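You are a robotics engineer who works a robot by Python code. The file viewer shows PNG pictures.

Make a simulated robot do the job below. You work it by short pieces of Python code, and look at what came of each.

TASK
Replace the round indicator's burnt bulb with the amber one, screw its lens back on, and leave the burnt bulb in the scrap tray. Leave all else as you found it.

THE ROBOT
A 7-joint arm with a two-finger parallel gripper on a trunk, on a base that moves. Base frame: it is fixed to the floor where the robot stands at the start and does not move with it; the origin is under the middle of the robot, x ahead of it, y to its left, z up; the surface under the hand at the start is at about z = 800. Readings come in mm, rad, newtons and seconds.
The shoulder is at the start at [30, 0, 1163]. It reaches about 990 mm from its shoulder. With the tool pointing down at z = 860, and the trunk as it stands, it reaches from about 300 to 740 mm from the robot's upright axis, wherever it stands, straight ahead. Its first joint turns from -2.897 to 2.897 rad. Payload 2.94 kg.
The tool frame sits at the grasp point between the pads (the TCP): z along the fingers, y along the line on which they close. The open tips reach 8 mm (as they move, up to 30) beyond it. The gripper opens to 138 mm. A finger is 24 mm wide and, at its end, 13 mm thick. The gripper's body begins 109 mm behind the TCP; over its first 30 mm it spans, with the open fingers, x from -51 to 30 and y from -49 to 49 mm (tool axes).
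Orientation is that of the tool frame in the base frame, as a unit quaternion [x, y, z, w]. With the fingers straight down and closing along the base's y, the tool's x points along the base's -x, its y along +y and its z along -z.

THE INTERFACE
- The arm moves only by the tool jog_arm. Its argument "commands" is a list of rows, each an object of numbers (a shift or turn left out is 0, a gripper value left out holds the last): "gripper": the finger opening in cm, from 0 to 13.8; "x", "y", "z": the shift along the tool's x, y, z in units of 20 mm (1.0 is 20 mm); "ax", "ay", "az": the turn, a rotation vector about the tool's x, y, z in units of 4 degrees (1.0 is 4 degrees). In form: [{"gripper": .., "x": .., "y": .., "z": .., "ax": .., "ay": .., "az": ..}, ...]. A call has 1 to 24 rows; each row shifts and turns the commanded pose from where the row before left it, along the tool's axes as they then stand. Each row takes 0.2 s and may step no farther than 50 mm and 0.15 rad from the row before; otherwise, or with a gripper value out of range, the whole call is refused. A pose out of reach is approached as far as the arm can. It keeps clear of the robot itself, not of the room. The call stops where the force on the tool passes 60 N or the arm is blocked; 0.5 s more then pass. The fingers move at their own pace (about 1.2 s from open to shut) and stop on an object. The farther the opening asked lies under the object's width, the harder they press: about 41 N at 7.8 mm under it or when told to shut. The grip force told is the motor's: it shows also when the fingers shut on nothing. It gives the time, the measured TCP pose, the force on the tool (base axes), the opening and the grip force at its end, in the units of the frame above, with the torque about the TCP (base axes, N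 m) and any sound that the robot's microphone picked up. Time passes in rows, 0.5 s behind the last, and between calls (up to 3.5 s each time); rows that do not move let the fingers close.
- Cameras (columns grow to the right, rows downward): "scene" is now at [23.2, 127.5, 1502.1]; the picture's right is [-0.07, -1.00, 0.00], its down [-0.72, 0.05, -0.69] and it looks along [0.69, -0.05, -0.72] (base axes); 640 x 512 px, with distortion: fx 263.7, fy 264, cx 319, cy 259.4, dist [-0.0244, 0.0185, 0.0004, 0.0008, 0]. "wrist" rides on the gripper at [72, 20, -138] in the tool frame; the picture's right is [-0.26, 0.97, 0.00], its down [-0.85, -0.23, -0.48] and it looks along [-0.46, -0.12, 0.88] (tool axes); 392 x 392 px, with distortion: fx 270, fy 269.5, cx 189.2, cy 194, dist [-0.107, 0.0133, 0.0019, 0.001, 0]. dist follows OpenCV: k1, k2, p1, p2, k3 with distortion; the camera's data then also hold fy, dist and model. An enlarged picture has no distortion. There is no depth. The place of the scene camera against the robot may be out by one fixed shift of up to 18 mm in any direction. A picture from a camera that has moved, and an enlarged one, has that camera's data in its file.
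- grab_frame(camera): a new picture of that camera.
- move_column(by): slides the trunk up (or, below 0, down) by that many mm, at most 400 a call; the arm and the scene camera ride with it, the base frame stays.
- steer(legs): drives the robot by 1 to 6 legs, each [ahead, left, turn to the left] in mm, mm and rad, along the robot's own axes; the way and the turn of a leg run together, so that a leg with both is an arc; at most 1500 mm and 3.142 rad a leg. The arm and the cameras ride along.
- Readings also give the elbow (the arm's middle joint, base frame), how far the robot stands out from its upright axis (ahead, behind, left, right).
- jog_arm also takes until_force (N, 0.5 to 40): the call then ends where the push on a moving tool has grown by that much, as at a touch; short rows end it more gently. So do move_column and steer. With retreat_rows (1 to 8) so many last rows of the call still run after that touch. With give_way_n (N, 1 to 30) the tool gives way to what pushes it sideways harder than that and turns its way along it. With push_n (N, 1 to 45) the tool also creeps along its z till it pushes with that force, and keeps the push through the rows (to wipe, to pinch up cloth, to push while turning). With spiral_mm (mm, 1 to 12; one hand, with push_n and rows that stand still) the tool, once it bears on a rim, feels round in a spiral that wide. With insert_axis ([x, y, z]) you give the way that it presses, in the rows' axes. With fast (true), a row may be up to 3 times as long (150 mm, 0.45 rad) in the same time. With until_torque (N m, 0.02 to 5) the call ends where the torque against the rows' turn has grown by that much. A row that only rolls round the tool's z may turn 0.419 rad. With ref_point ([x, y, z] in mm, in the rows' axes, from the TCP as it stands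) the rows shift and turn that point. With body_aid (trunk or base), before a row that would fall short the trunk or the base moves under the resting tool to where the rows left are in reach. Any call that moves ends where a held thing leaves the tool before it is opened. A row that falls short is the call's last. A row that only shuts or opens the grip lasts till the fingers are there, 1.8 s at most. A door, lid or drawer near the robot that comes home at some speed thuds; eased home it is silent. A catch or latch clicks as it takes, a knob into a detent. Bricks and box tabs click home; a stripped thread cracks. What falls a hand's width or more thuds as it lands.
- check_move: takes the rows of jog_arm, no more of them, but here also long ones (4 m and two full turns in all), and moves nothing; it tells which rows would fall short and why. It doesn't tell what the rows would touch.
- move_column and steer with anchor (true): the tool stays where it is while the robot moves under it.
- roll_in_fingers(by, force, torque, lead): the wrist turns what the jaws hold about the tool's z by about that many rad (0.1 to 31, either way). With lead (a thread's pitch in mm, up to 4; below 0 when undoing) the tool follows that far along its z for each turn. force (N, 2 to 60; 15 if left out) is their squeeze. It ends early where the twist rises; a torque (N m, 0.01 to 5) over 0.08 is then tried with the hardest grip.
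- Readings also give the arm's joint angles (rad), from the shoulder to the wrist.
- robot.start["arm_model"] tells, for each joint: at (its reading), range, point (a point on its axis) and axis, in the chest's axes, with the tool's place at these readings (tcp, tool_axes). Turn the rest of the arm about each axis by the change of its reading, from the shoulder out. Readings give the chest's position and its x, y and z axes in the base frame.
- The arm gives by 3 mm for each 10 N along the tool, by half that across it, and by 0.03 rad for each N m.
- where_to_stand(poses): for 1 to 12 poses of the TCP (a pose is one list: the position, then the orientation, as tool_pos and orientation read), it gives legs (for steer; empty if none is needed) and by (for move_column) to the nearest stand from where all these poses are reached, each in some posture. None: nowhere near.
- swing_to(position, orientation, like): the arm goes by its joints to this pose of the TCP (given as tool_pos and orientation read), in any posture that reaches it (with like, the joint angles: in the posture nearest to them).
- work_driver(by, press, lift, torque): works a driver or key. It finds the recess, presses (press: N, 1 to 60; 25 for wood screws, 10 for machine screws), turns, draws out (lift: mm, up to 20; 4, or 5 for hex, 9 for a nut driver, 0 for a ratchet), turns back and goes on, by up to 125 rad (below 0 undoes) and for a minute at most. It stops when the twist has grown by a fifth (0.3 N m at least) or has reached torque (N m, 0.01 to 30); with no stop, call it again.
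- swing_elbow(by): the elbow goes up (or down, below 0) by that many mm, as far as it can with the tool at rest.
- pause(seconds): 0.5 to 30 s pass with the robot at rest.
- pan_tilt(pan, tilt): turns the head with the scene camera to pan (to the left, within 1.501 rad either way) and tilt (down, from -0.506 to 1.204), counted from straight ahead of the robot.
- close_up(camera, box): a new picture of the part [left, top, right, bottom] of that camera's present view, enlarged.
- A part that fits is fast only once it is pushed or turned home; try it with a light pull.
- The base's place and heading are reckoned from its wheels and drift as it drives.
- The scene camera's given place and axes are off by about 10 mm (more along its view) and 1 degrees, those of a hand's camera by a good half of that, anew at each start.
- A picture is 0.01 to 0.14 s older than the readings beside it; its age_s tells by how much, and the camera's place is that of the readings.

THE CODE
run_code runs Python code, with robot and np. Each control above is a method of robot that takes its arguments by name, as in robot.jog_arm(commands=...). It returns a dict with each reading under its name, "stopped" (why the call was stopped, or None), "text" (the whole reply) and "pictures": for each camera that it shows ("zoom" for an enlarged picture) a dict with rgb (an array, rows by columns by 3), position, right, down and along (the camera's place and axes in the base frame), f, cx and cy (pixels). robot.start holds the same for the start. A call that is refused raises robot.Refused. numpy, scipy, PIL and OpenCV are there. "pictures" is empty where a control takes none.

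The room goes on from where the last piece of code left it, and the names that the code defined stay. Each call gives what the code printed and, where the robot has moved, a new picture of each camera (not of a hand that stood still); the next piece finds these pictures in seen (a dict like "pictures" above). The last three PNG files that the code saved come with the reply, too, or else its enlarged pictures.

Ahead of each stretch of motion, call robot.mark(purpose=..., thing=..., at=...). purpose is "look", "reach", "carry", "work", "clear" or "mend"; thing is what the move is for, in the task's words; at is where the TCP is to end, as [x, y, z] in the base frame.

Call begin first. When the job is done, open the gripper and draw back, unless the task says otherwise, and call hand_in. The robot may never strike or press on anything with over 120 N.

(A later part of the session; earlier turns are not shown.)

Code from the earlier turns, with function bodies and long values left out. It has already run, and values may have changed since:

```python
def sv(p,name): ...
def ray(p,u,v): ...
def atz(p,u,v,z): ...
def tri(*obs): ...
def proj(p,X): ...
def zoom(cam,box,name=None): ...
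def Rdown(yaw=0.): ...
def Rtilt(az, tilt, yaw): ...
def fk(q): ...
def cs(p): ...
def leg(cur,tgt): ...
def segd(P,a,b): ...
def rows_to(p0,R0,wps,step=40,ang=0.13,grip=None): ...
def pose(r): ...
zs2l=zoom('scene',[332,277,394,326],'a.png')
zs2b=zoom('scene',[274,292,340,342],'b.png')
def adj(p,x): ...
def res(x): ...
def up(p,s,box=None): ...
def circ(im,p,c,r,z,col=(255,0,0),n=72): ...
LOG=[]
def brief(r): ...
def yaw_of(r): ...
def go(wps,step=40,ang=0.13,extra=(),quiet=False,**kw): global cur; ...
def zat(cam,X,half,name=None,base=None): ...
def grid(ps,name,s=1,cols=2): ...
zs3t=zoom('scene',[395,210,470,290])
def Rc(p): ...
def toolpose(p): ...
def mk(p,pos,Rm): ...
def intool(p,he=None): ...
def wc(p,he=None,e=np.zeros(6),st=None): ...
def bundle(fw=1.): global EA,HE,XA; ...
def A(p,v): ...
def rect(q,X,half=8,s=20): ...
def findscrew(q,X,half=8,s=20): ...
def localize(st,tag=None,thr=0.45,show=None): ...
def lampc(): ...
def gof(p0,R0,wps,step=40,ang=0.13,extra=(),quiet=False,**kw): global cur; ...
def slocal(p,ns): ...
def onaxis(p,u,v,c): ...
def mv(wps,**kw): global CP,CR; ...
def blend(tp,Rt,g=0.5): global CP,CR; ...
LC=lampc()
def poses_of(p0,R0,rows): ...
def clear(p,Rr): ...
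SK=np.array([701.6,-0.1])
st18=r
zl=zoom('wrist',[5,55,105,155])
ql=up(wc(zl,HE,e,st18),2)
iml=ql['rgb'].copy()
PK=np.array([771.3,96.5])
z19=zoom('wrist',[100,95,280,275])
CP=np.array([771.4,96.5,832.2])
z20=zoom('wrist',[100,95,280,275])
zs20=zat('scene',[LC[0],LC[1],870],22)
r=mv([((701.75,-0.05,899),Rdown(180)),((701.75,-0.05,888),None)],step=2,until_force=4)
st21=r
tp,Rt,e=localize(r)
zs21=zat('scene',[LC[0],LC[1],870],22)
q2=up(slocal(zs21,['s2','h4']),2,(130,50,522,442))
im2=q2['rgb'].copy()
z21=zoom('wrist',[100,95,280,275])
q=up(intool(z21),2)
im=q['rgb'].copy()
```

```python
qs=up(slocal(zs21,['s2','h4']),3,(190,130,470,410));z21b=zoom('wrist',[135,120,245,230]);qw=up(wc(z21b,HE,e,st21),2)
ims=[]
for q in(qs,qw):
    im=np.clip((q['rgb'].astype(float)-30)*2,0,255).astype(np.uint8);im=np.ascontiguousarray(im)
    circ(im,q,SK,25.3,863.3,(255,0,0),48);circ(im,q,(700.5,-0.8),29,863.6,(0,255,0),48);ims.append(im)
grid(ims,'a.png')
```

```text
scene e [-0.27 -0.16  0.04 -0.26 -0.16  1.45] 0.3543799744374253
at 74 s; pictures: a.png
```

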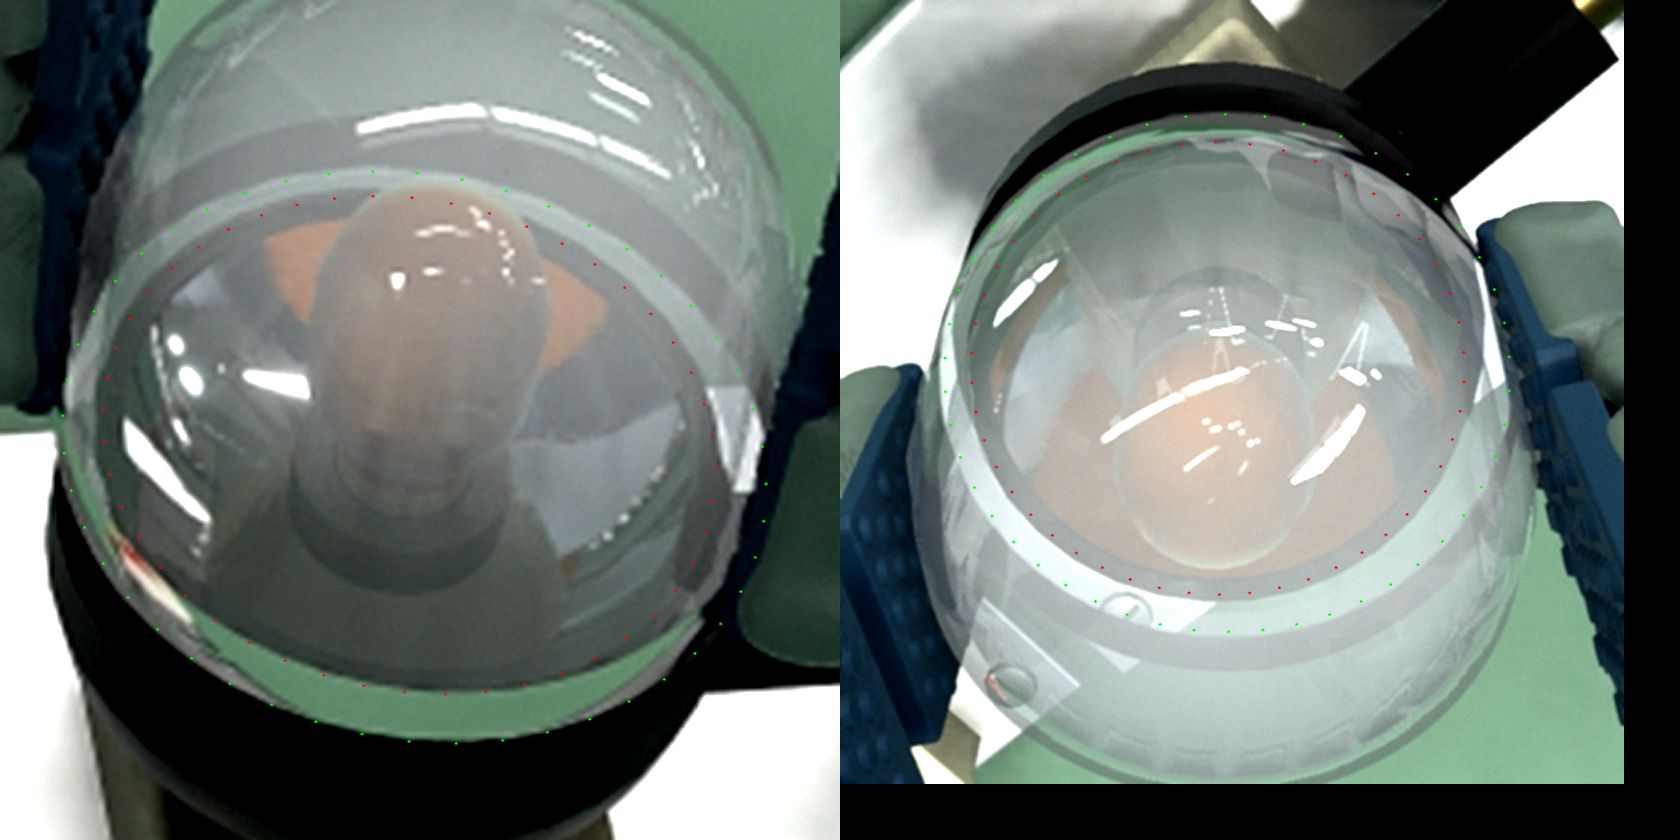

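```python
CP=tp.copy();CR=Rt
robot.mark(purpose='work',thing="round indicator's lens",at=[702.6,-0.2,894])
r=mv([(CP+[0.85,0.65,0.2],Rdown(180)),(CP+[0.85,0.65,-9],None)],step=1.5,until_force=5);st22=r
tp,Rt,e=localize(r)
zs22=zat('scene',[LC[0],LC[1],870],22)
qs=up(slocal(zs22,['s2','h4']),3,(190,130,470,410));z22=zoom('wrist',[135,120,245,230]);qw=up(wc(z22,HE,e,st22),2)
ims=[];c=tp+Rt.apply([-1.15,-0.05,35.1]);print(c)
for q in(qs,qw):
    im=np.clip((q['rgb'].astype(float)-10)*1.7,0,255).astype(np.uint8);im=np.ascontiguousarray(im)
    circ(im,q,SK,25.8,863.3,(255,0,0),48);circ(im,q,c,29.2,c[2],(0,255,0),48);ims.append(im)
grid(ims,'a.png')
```

```text
stopped: stopped in row 6: the force on the tool changed by as much as was asked; the commanded pose now lies on the row's line, as far along as the tool got | t 75.6 pos [702.6, -0.1, 893.4] yaw -179.7 F [-0.9, -0.5, -0.5] T [0.02, 0.02, -0.01] gap 56.1 gf 20.1
   >> joints allow a turn about the tool's z of: [6.283, -1.222]
   >> stopped in row 6: the force on the tool changed by as much as was asked; the commanded pose now lies on the row's line, as far along as the tool got
seen ['s2', 's3', 's4'] rms 0.36 e [ 0.49 -0.84  0.55 -0.23 -0.08 -0.47] 
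 TCP [702.98  -0.37 895.06] read [702.6  -0.1 893.4] tool z (mrad) [-2.77  3.02]
scene e [-0.27 -0.16  0.04 -0.26 -0.16  1.45] 0.3543957889739399
[701.74  -0.22 859.97]
at 76 s; pictures: scene, wrist, a.png
```

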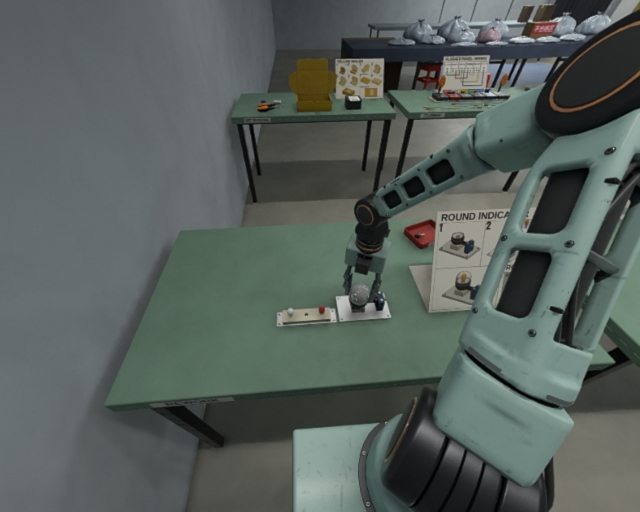

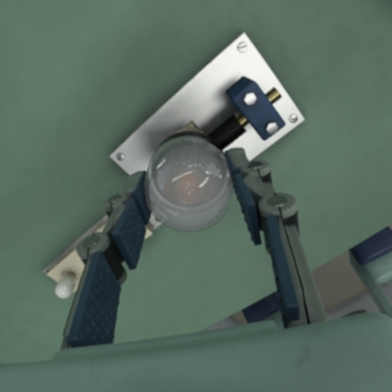

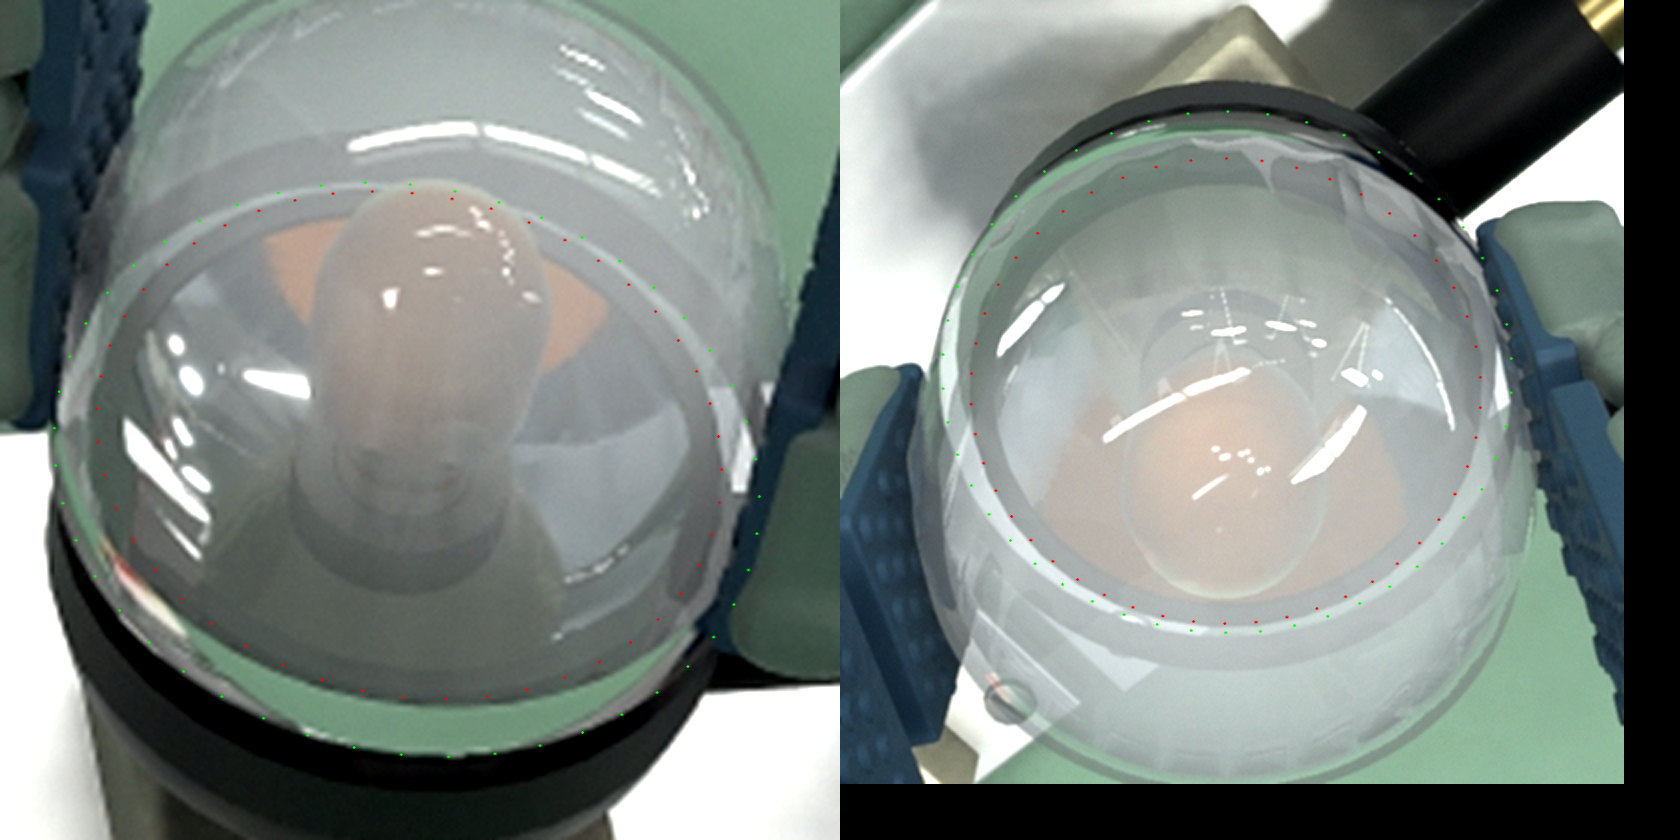

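```python
robot.mark(purpose='work',thing="round indicator's lens",at=[701.6,-0.1,889.5])
kw=dict(ref_point=[-1.15,-0.05,0],push_n=5,until_torque=0.35)
try:
    r=robot.jog_arm(commands=[{'az':5.5}]*12,**kw)
except robot.Refused as ex_:
    print('refused',ex_)
    r=robot.jog_arm(commands=[{'az':2.14}]*24,**kw)
cur=r;LOG.append(r);brief(r);st23=r;print(r['joint angles'],r['elbow'])
tp,Rt,e=localize(r);c=tp+Rt.apply([-1.15,-0.05,35.1]);print(c)
zs23=zat('scene',[LC[0],LC[1],870],22,'b.png')
z23=zoom('wrist',[135,120,245,230]);qw=up(wc(z23,HE,e,st23),2);im=qw['rgb'].copy()
circ(im,qw,SK,25.8,863.3,(255,0,0),48);circ(im,qw,c,29.2,c[2],(0,255,0),48);grid([im],'a.png',cols=1)
```

```text
stopped: None | t 78.7 pos [700.9, 1.0, 892.5] yaw -83.8 F [-0.2, -0.9, 3.7] T [-0.09, 0.06, 0.02] gap 56.1 gf 19.8
   >> joints allow a turn about the tool's z of: [2.094, -5.76]
[-0.264, 0.583, -0.353, 2.07, 0.37, 0.55, 1.56] [493.9, -30.1, 1444.7]
seen ['s1', 's2', 'h3', 'h4'] rms 1.00 e [ 0.1   0.13  0.1  -0.06  0.13  2.52] 
 TCP [701.37   1.14 893.09] read [700.9   1.  892.5] tool z (mrad) [-1.27 -1.99]
[701.4   -0.08 857.99]
at 79 s; pictures: scene, wrist, b.png, a.png
```

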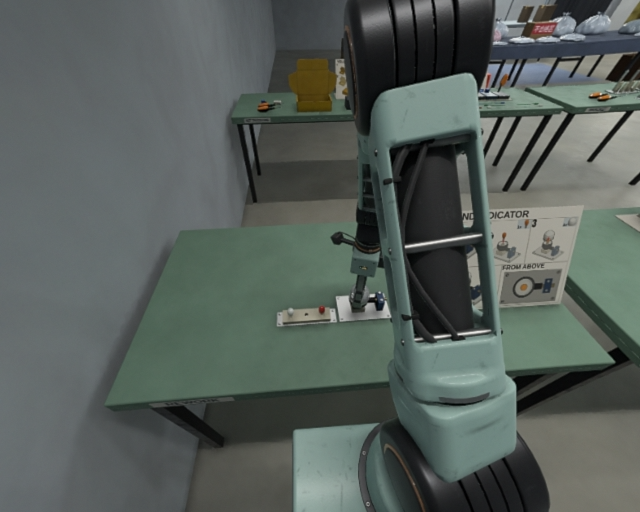

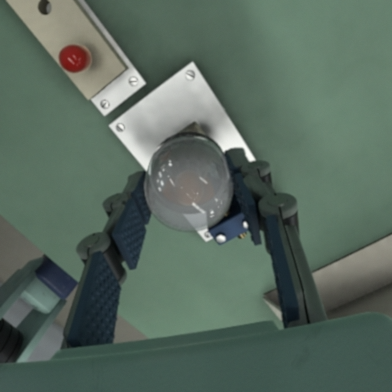

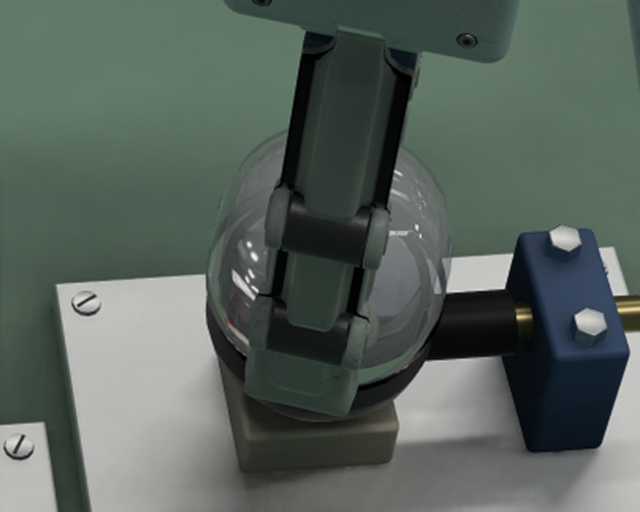

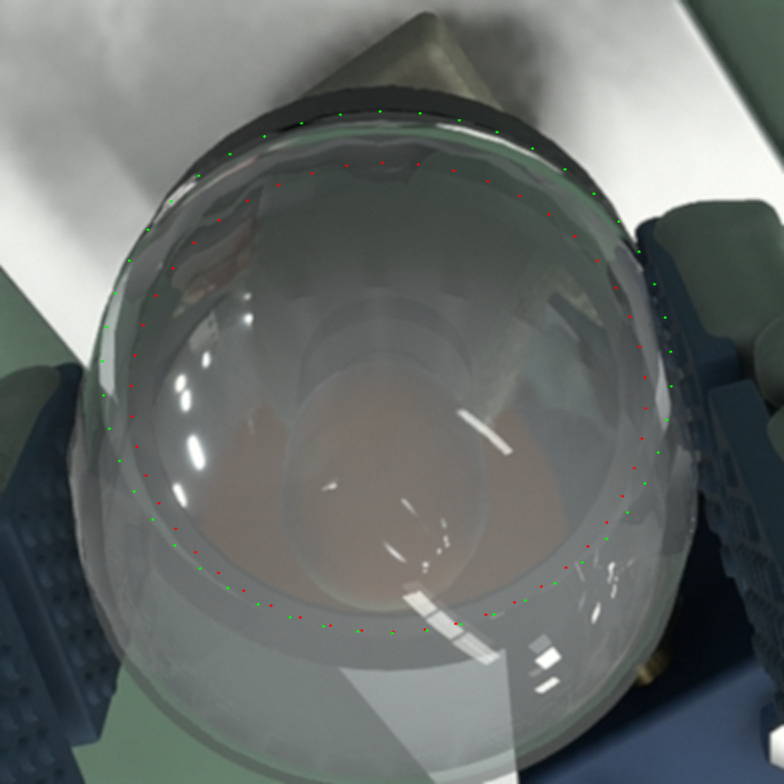

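```python
d=Rt.inv().apply([701.55-tp[0],-0.1-tp[1],0]);print(d)
rows=[{'gripper':6.6},{'x':d[0]/20,'y':d[1]/20,'z':-0.9/20,'az':-2.0}]+[{'az':-5.8}]*7
r=robot.jog_arm(commands=rows);cur=r;LOG.append(r);brief(r)
tp,Rt,e=localize(r)
off=np.hypot(tp[0]-701.55,tp[1]+0.1);print('off',off)
if off<1.6:
    r=robot.roll_in_fingers(by=11,force=20,torque=0.5,lead=2.8);cur=r;LOG.append(r);brief(r);st24=r
    tp,Rt,e=localize(r)
zs24=zat('scene',[LC[0],LC[1],870],22,'b.png')
z24=zoom('wrist',[135,120,245,230]);qw=up(wc(z24,HE,e,r),2);im=qw['rgb'].copy()
circ(im,qw,SK,29.2,854.5,(0,255,0),48);grid([im],'a.png',cols=1)
```

```text
[-1.25  0.04  0.  ]
stopped: None | t 81.6 pos [700.8, -0.2, 890.6] yaw 86.6 F [0.0, 1.2, 0.7] T [0.0, -0.01, -0.01] gap 66.2 gf 0.1
   >> joints allow a turn about the tool's z of: [5.061, -2.793]
seen ['s3', 's4'] rms 0.25 e [ 0.26 -0.6   0.38 -0.1  -0.08 -0.07] 
 TCP [701.55  -0.38 891.4 ] read [700.8  -0.2 890.6] tool z (mrad) [ 2.2  -3.92]
off 0.2760505491921882
stopped: the twist at the wrist rose to the torque asked for | t 103.8 pos [702.0, -0.1, 887.2] yaw -25.2 F [-0.4, -0.1, -0.7] T [0.01, 0.01, -0.03] gap 72.2 gf 0.1
   >> mean force: [-0.27, -0.63, 0.36]
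   >> fingers rolled: 8.098
   >> strokes: 5
   >> stopped: the twist at the wrist rose to the torque asked for
seen ['s1', 's2', 's4', 'h3', 'h4'] rms 0.35 e [-0.65  0.33 -0.03  0.2   0.18 -0.93] 
 TCP [701.43   0.21 887.62] read [702.   -0.1 887.2] tool z (mrad) [3.25 0.51]
at 104 s; pictures: scene, wrist, b.png, a.png
```

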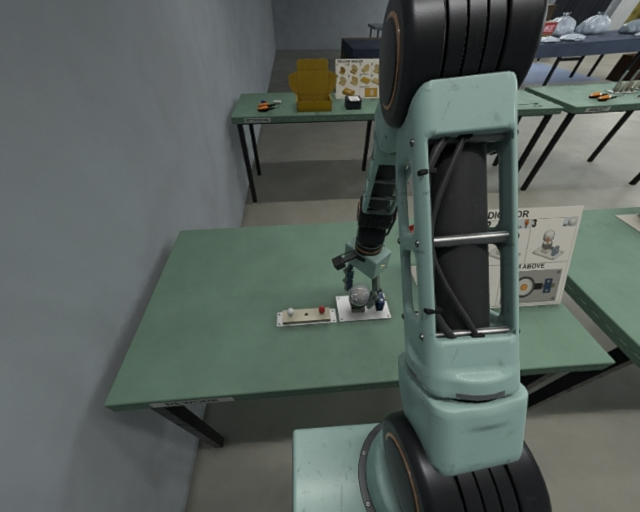

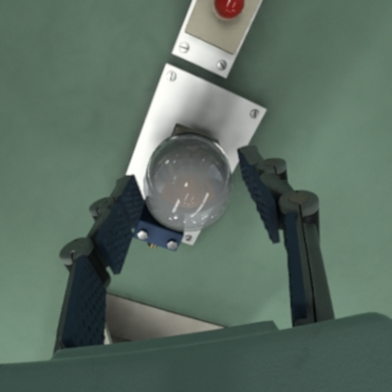

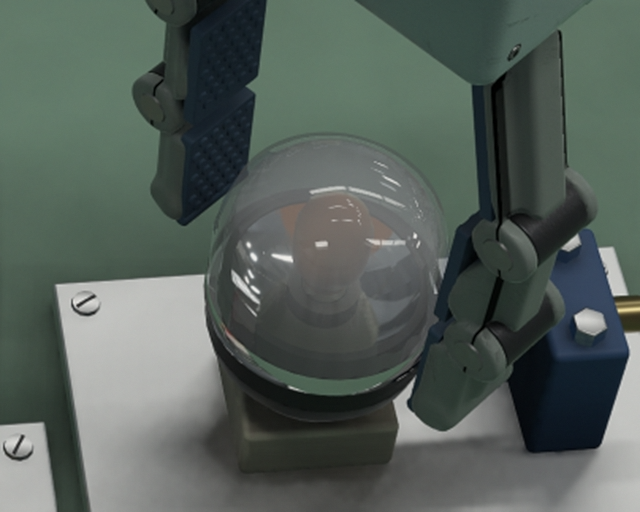

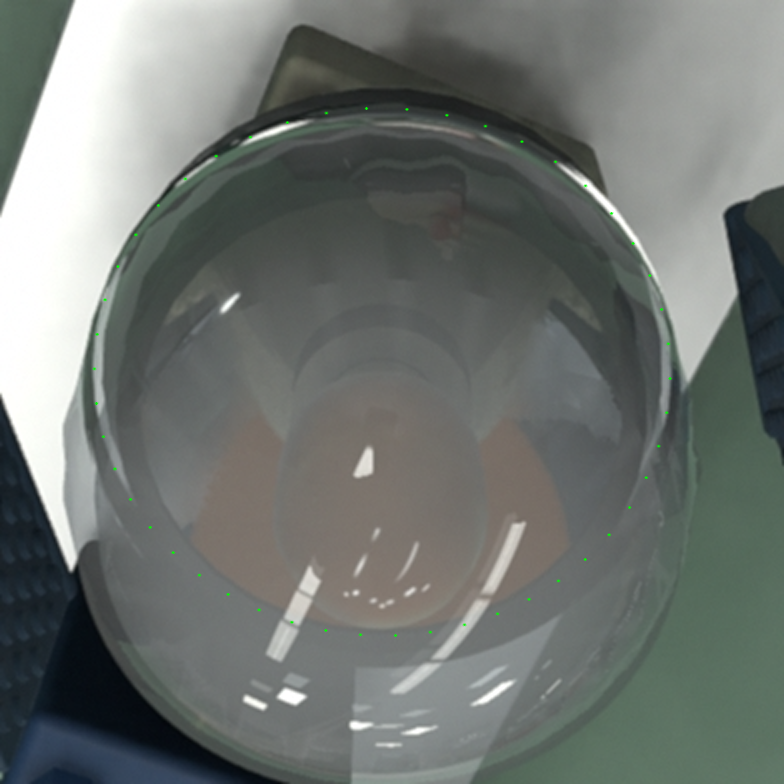

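```python
CP,CR=tp.copy(),Rt
robot.mark(purpose='clear',thing="round indicator's lens",at=[640,60,1020])
r=mv([((701.5,0,912),None,8.5),((701,0,950),None,8.5),((680,22,992),Rdown(-18),8.5),((640,60,1020),Rdown(-8),8.5)],step=40)
zf=zoom('scene',[332,277,394,326]);zfb=zoom('scene',[274,292,340,342])
grid([zs2l,zf,zs2b,zfb],'a.png')
zft=zoom('scene',[395,210,470,290]);grid([zs3t,zft],'b.png')
```

```text
stopped: None | t 105.5 pos [638.2, 60.1, 1020.8] yaw -7.8 F [0.5, -0.1, -0.9] T [0.0, 0.03, -0.02] gap 85.1 gf 0.1
   >> joints allow a turn about the tool's z of: [2.443, -4.712]
at 105 s; pictures: scene, wrist, a.png, b.png
```

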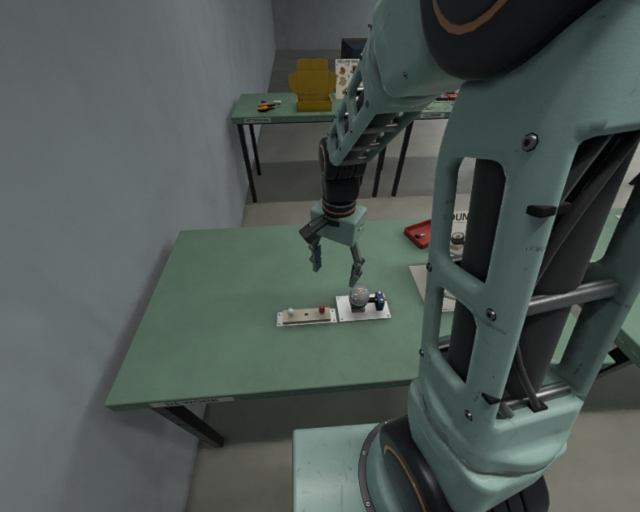

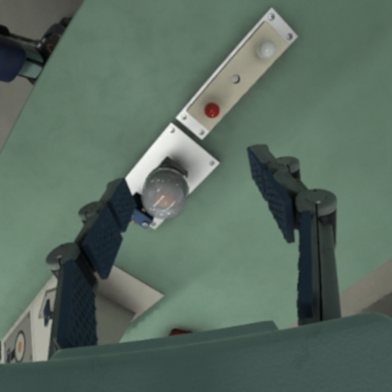

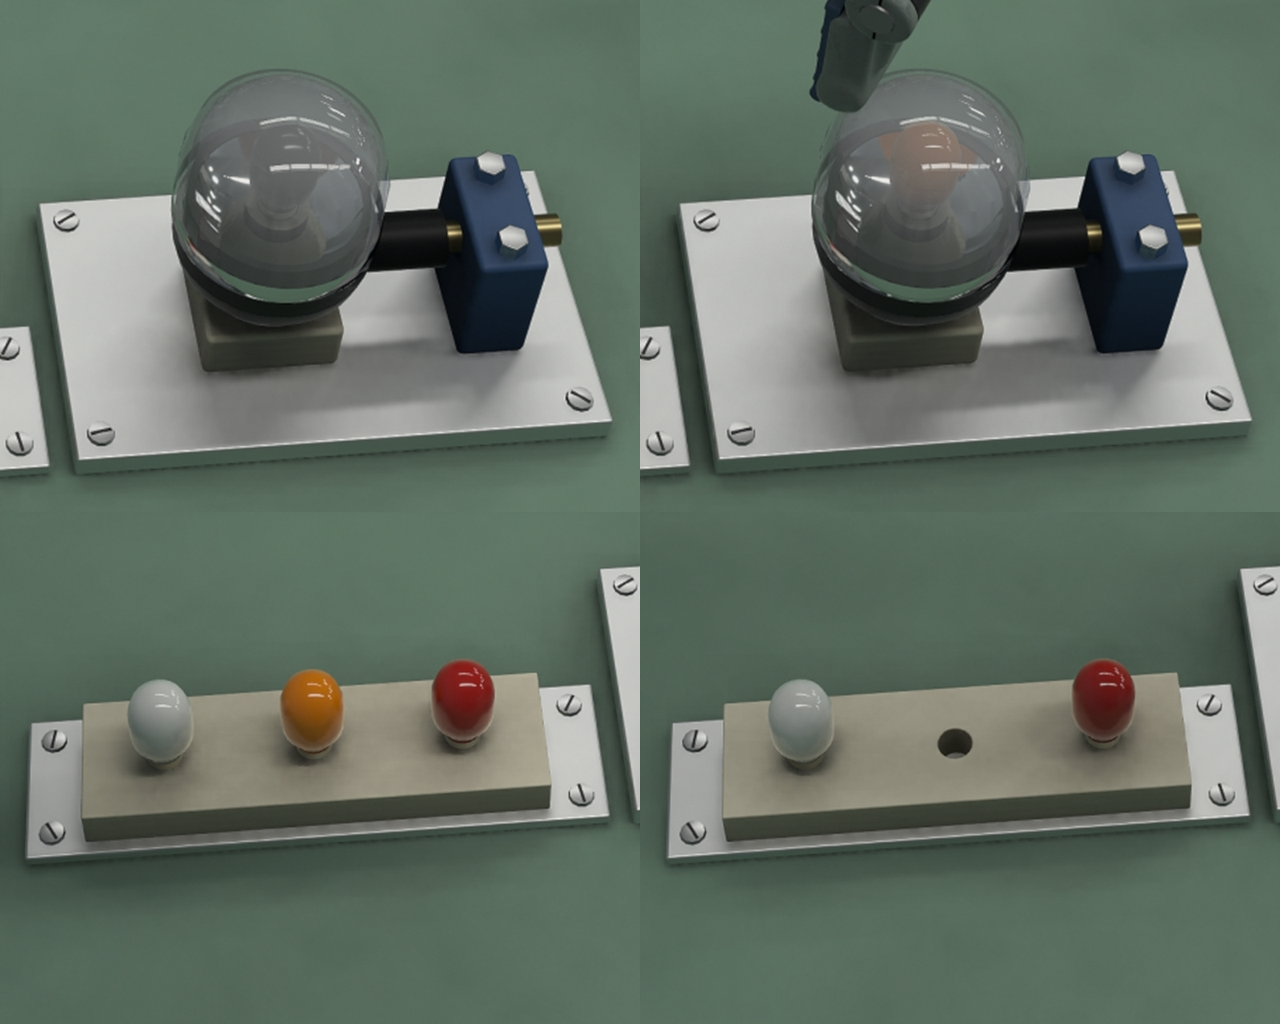

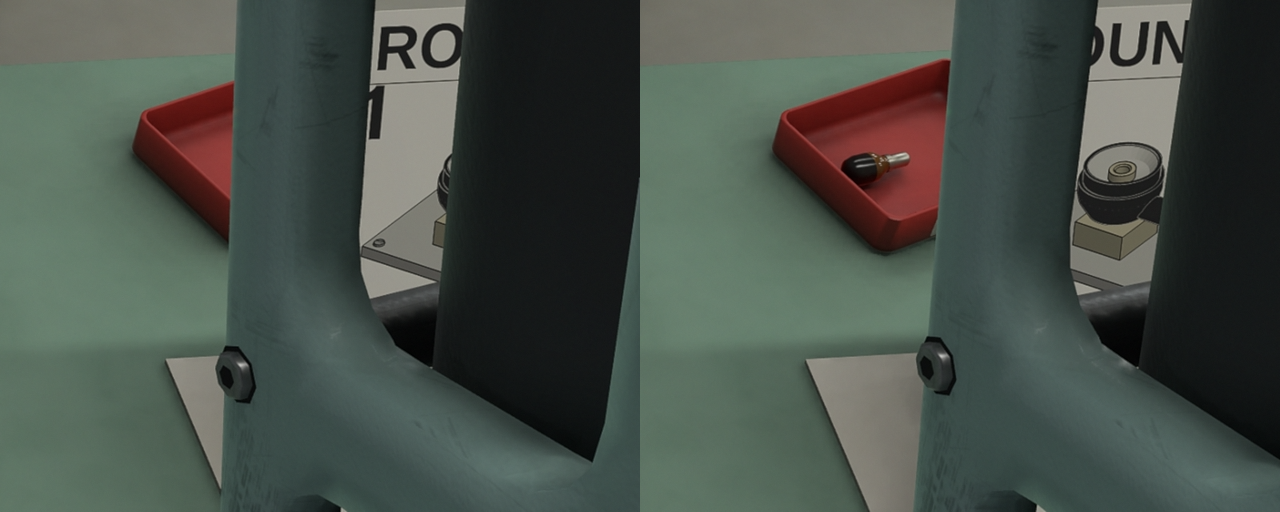

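Request:
hand_in()

```text
Handed in.
```

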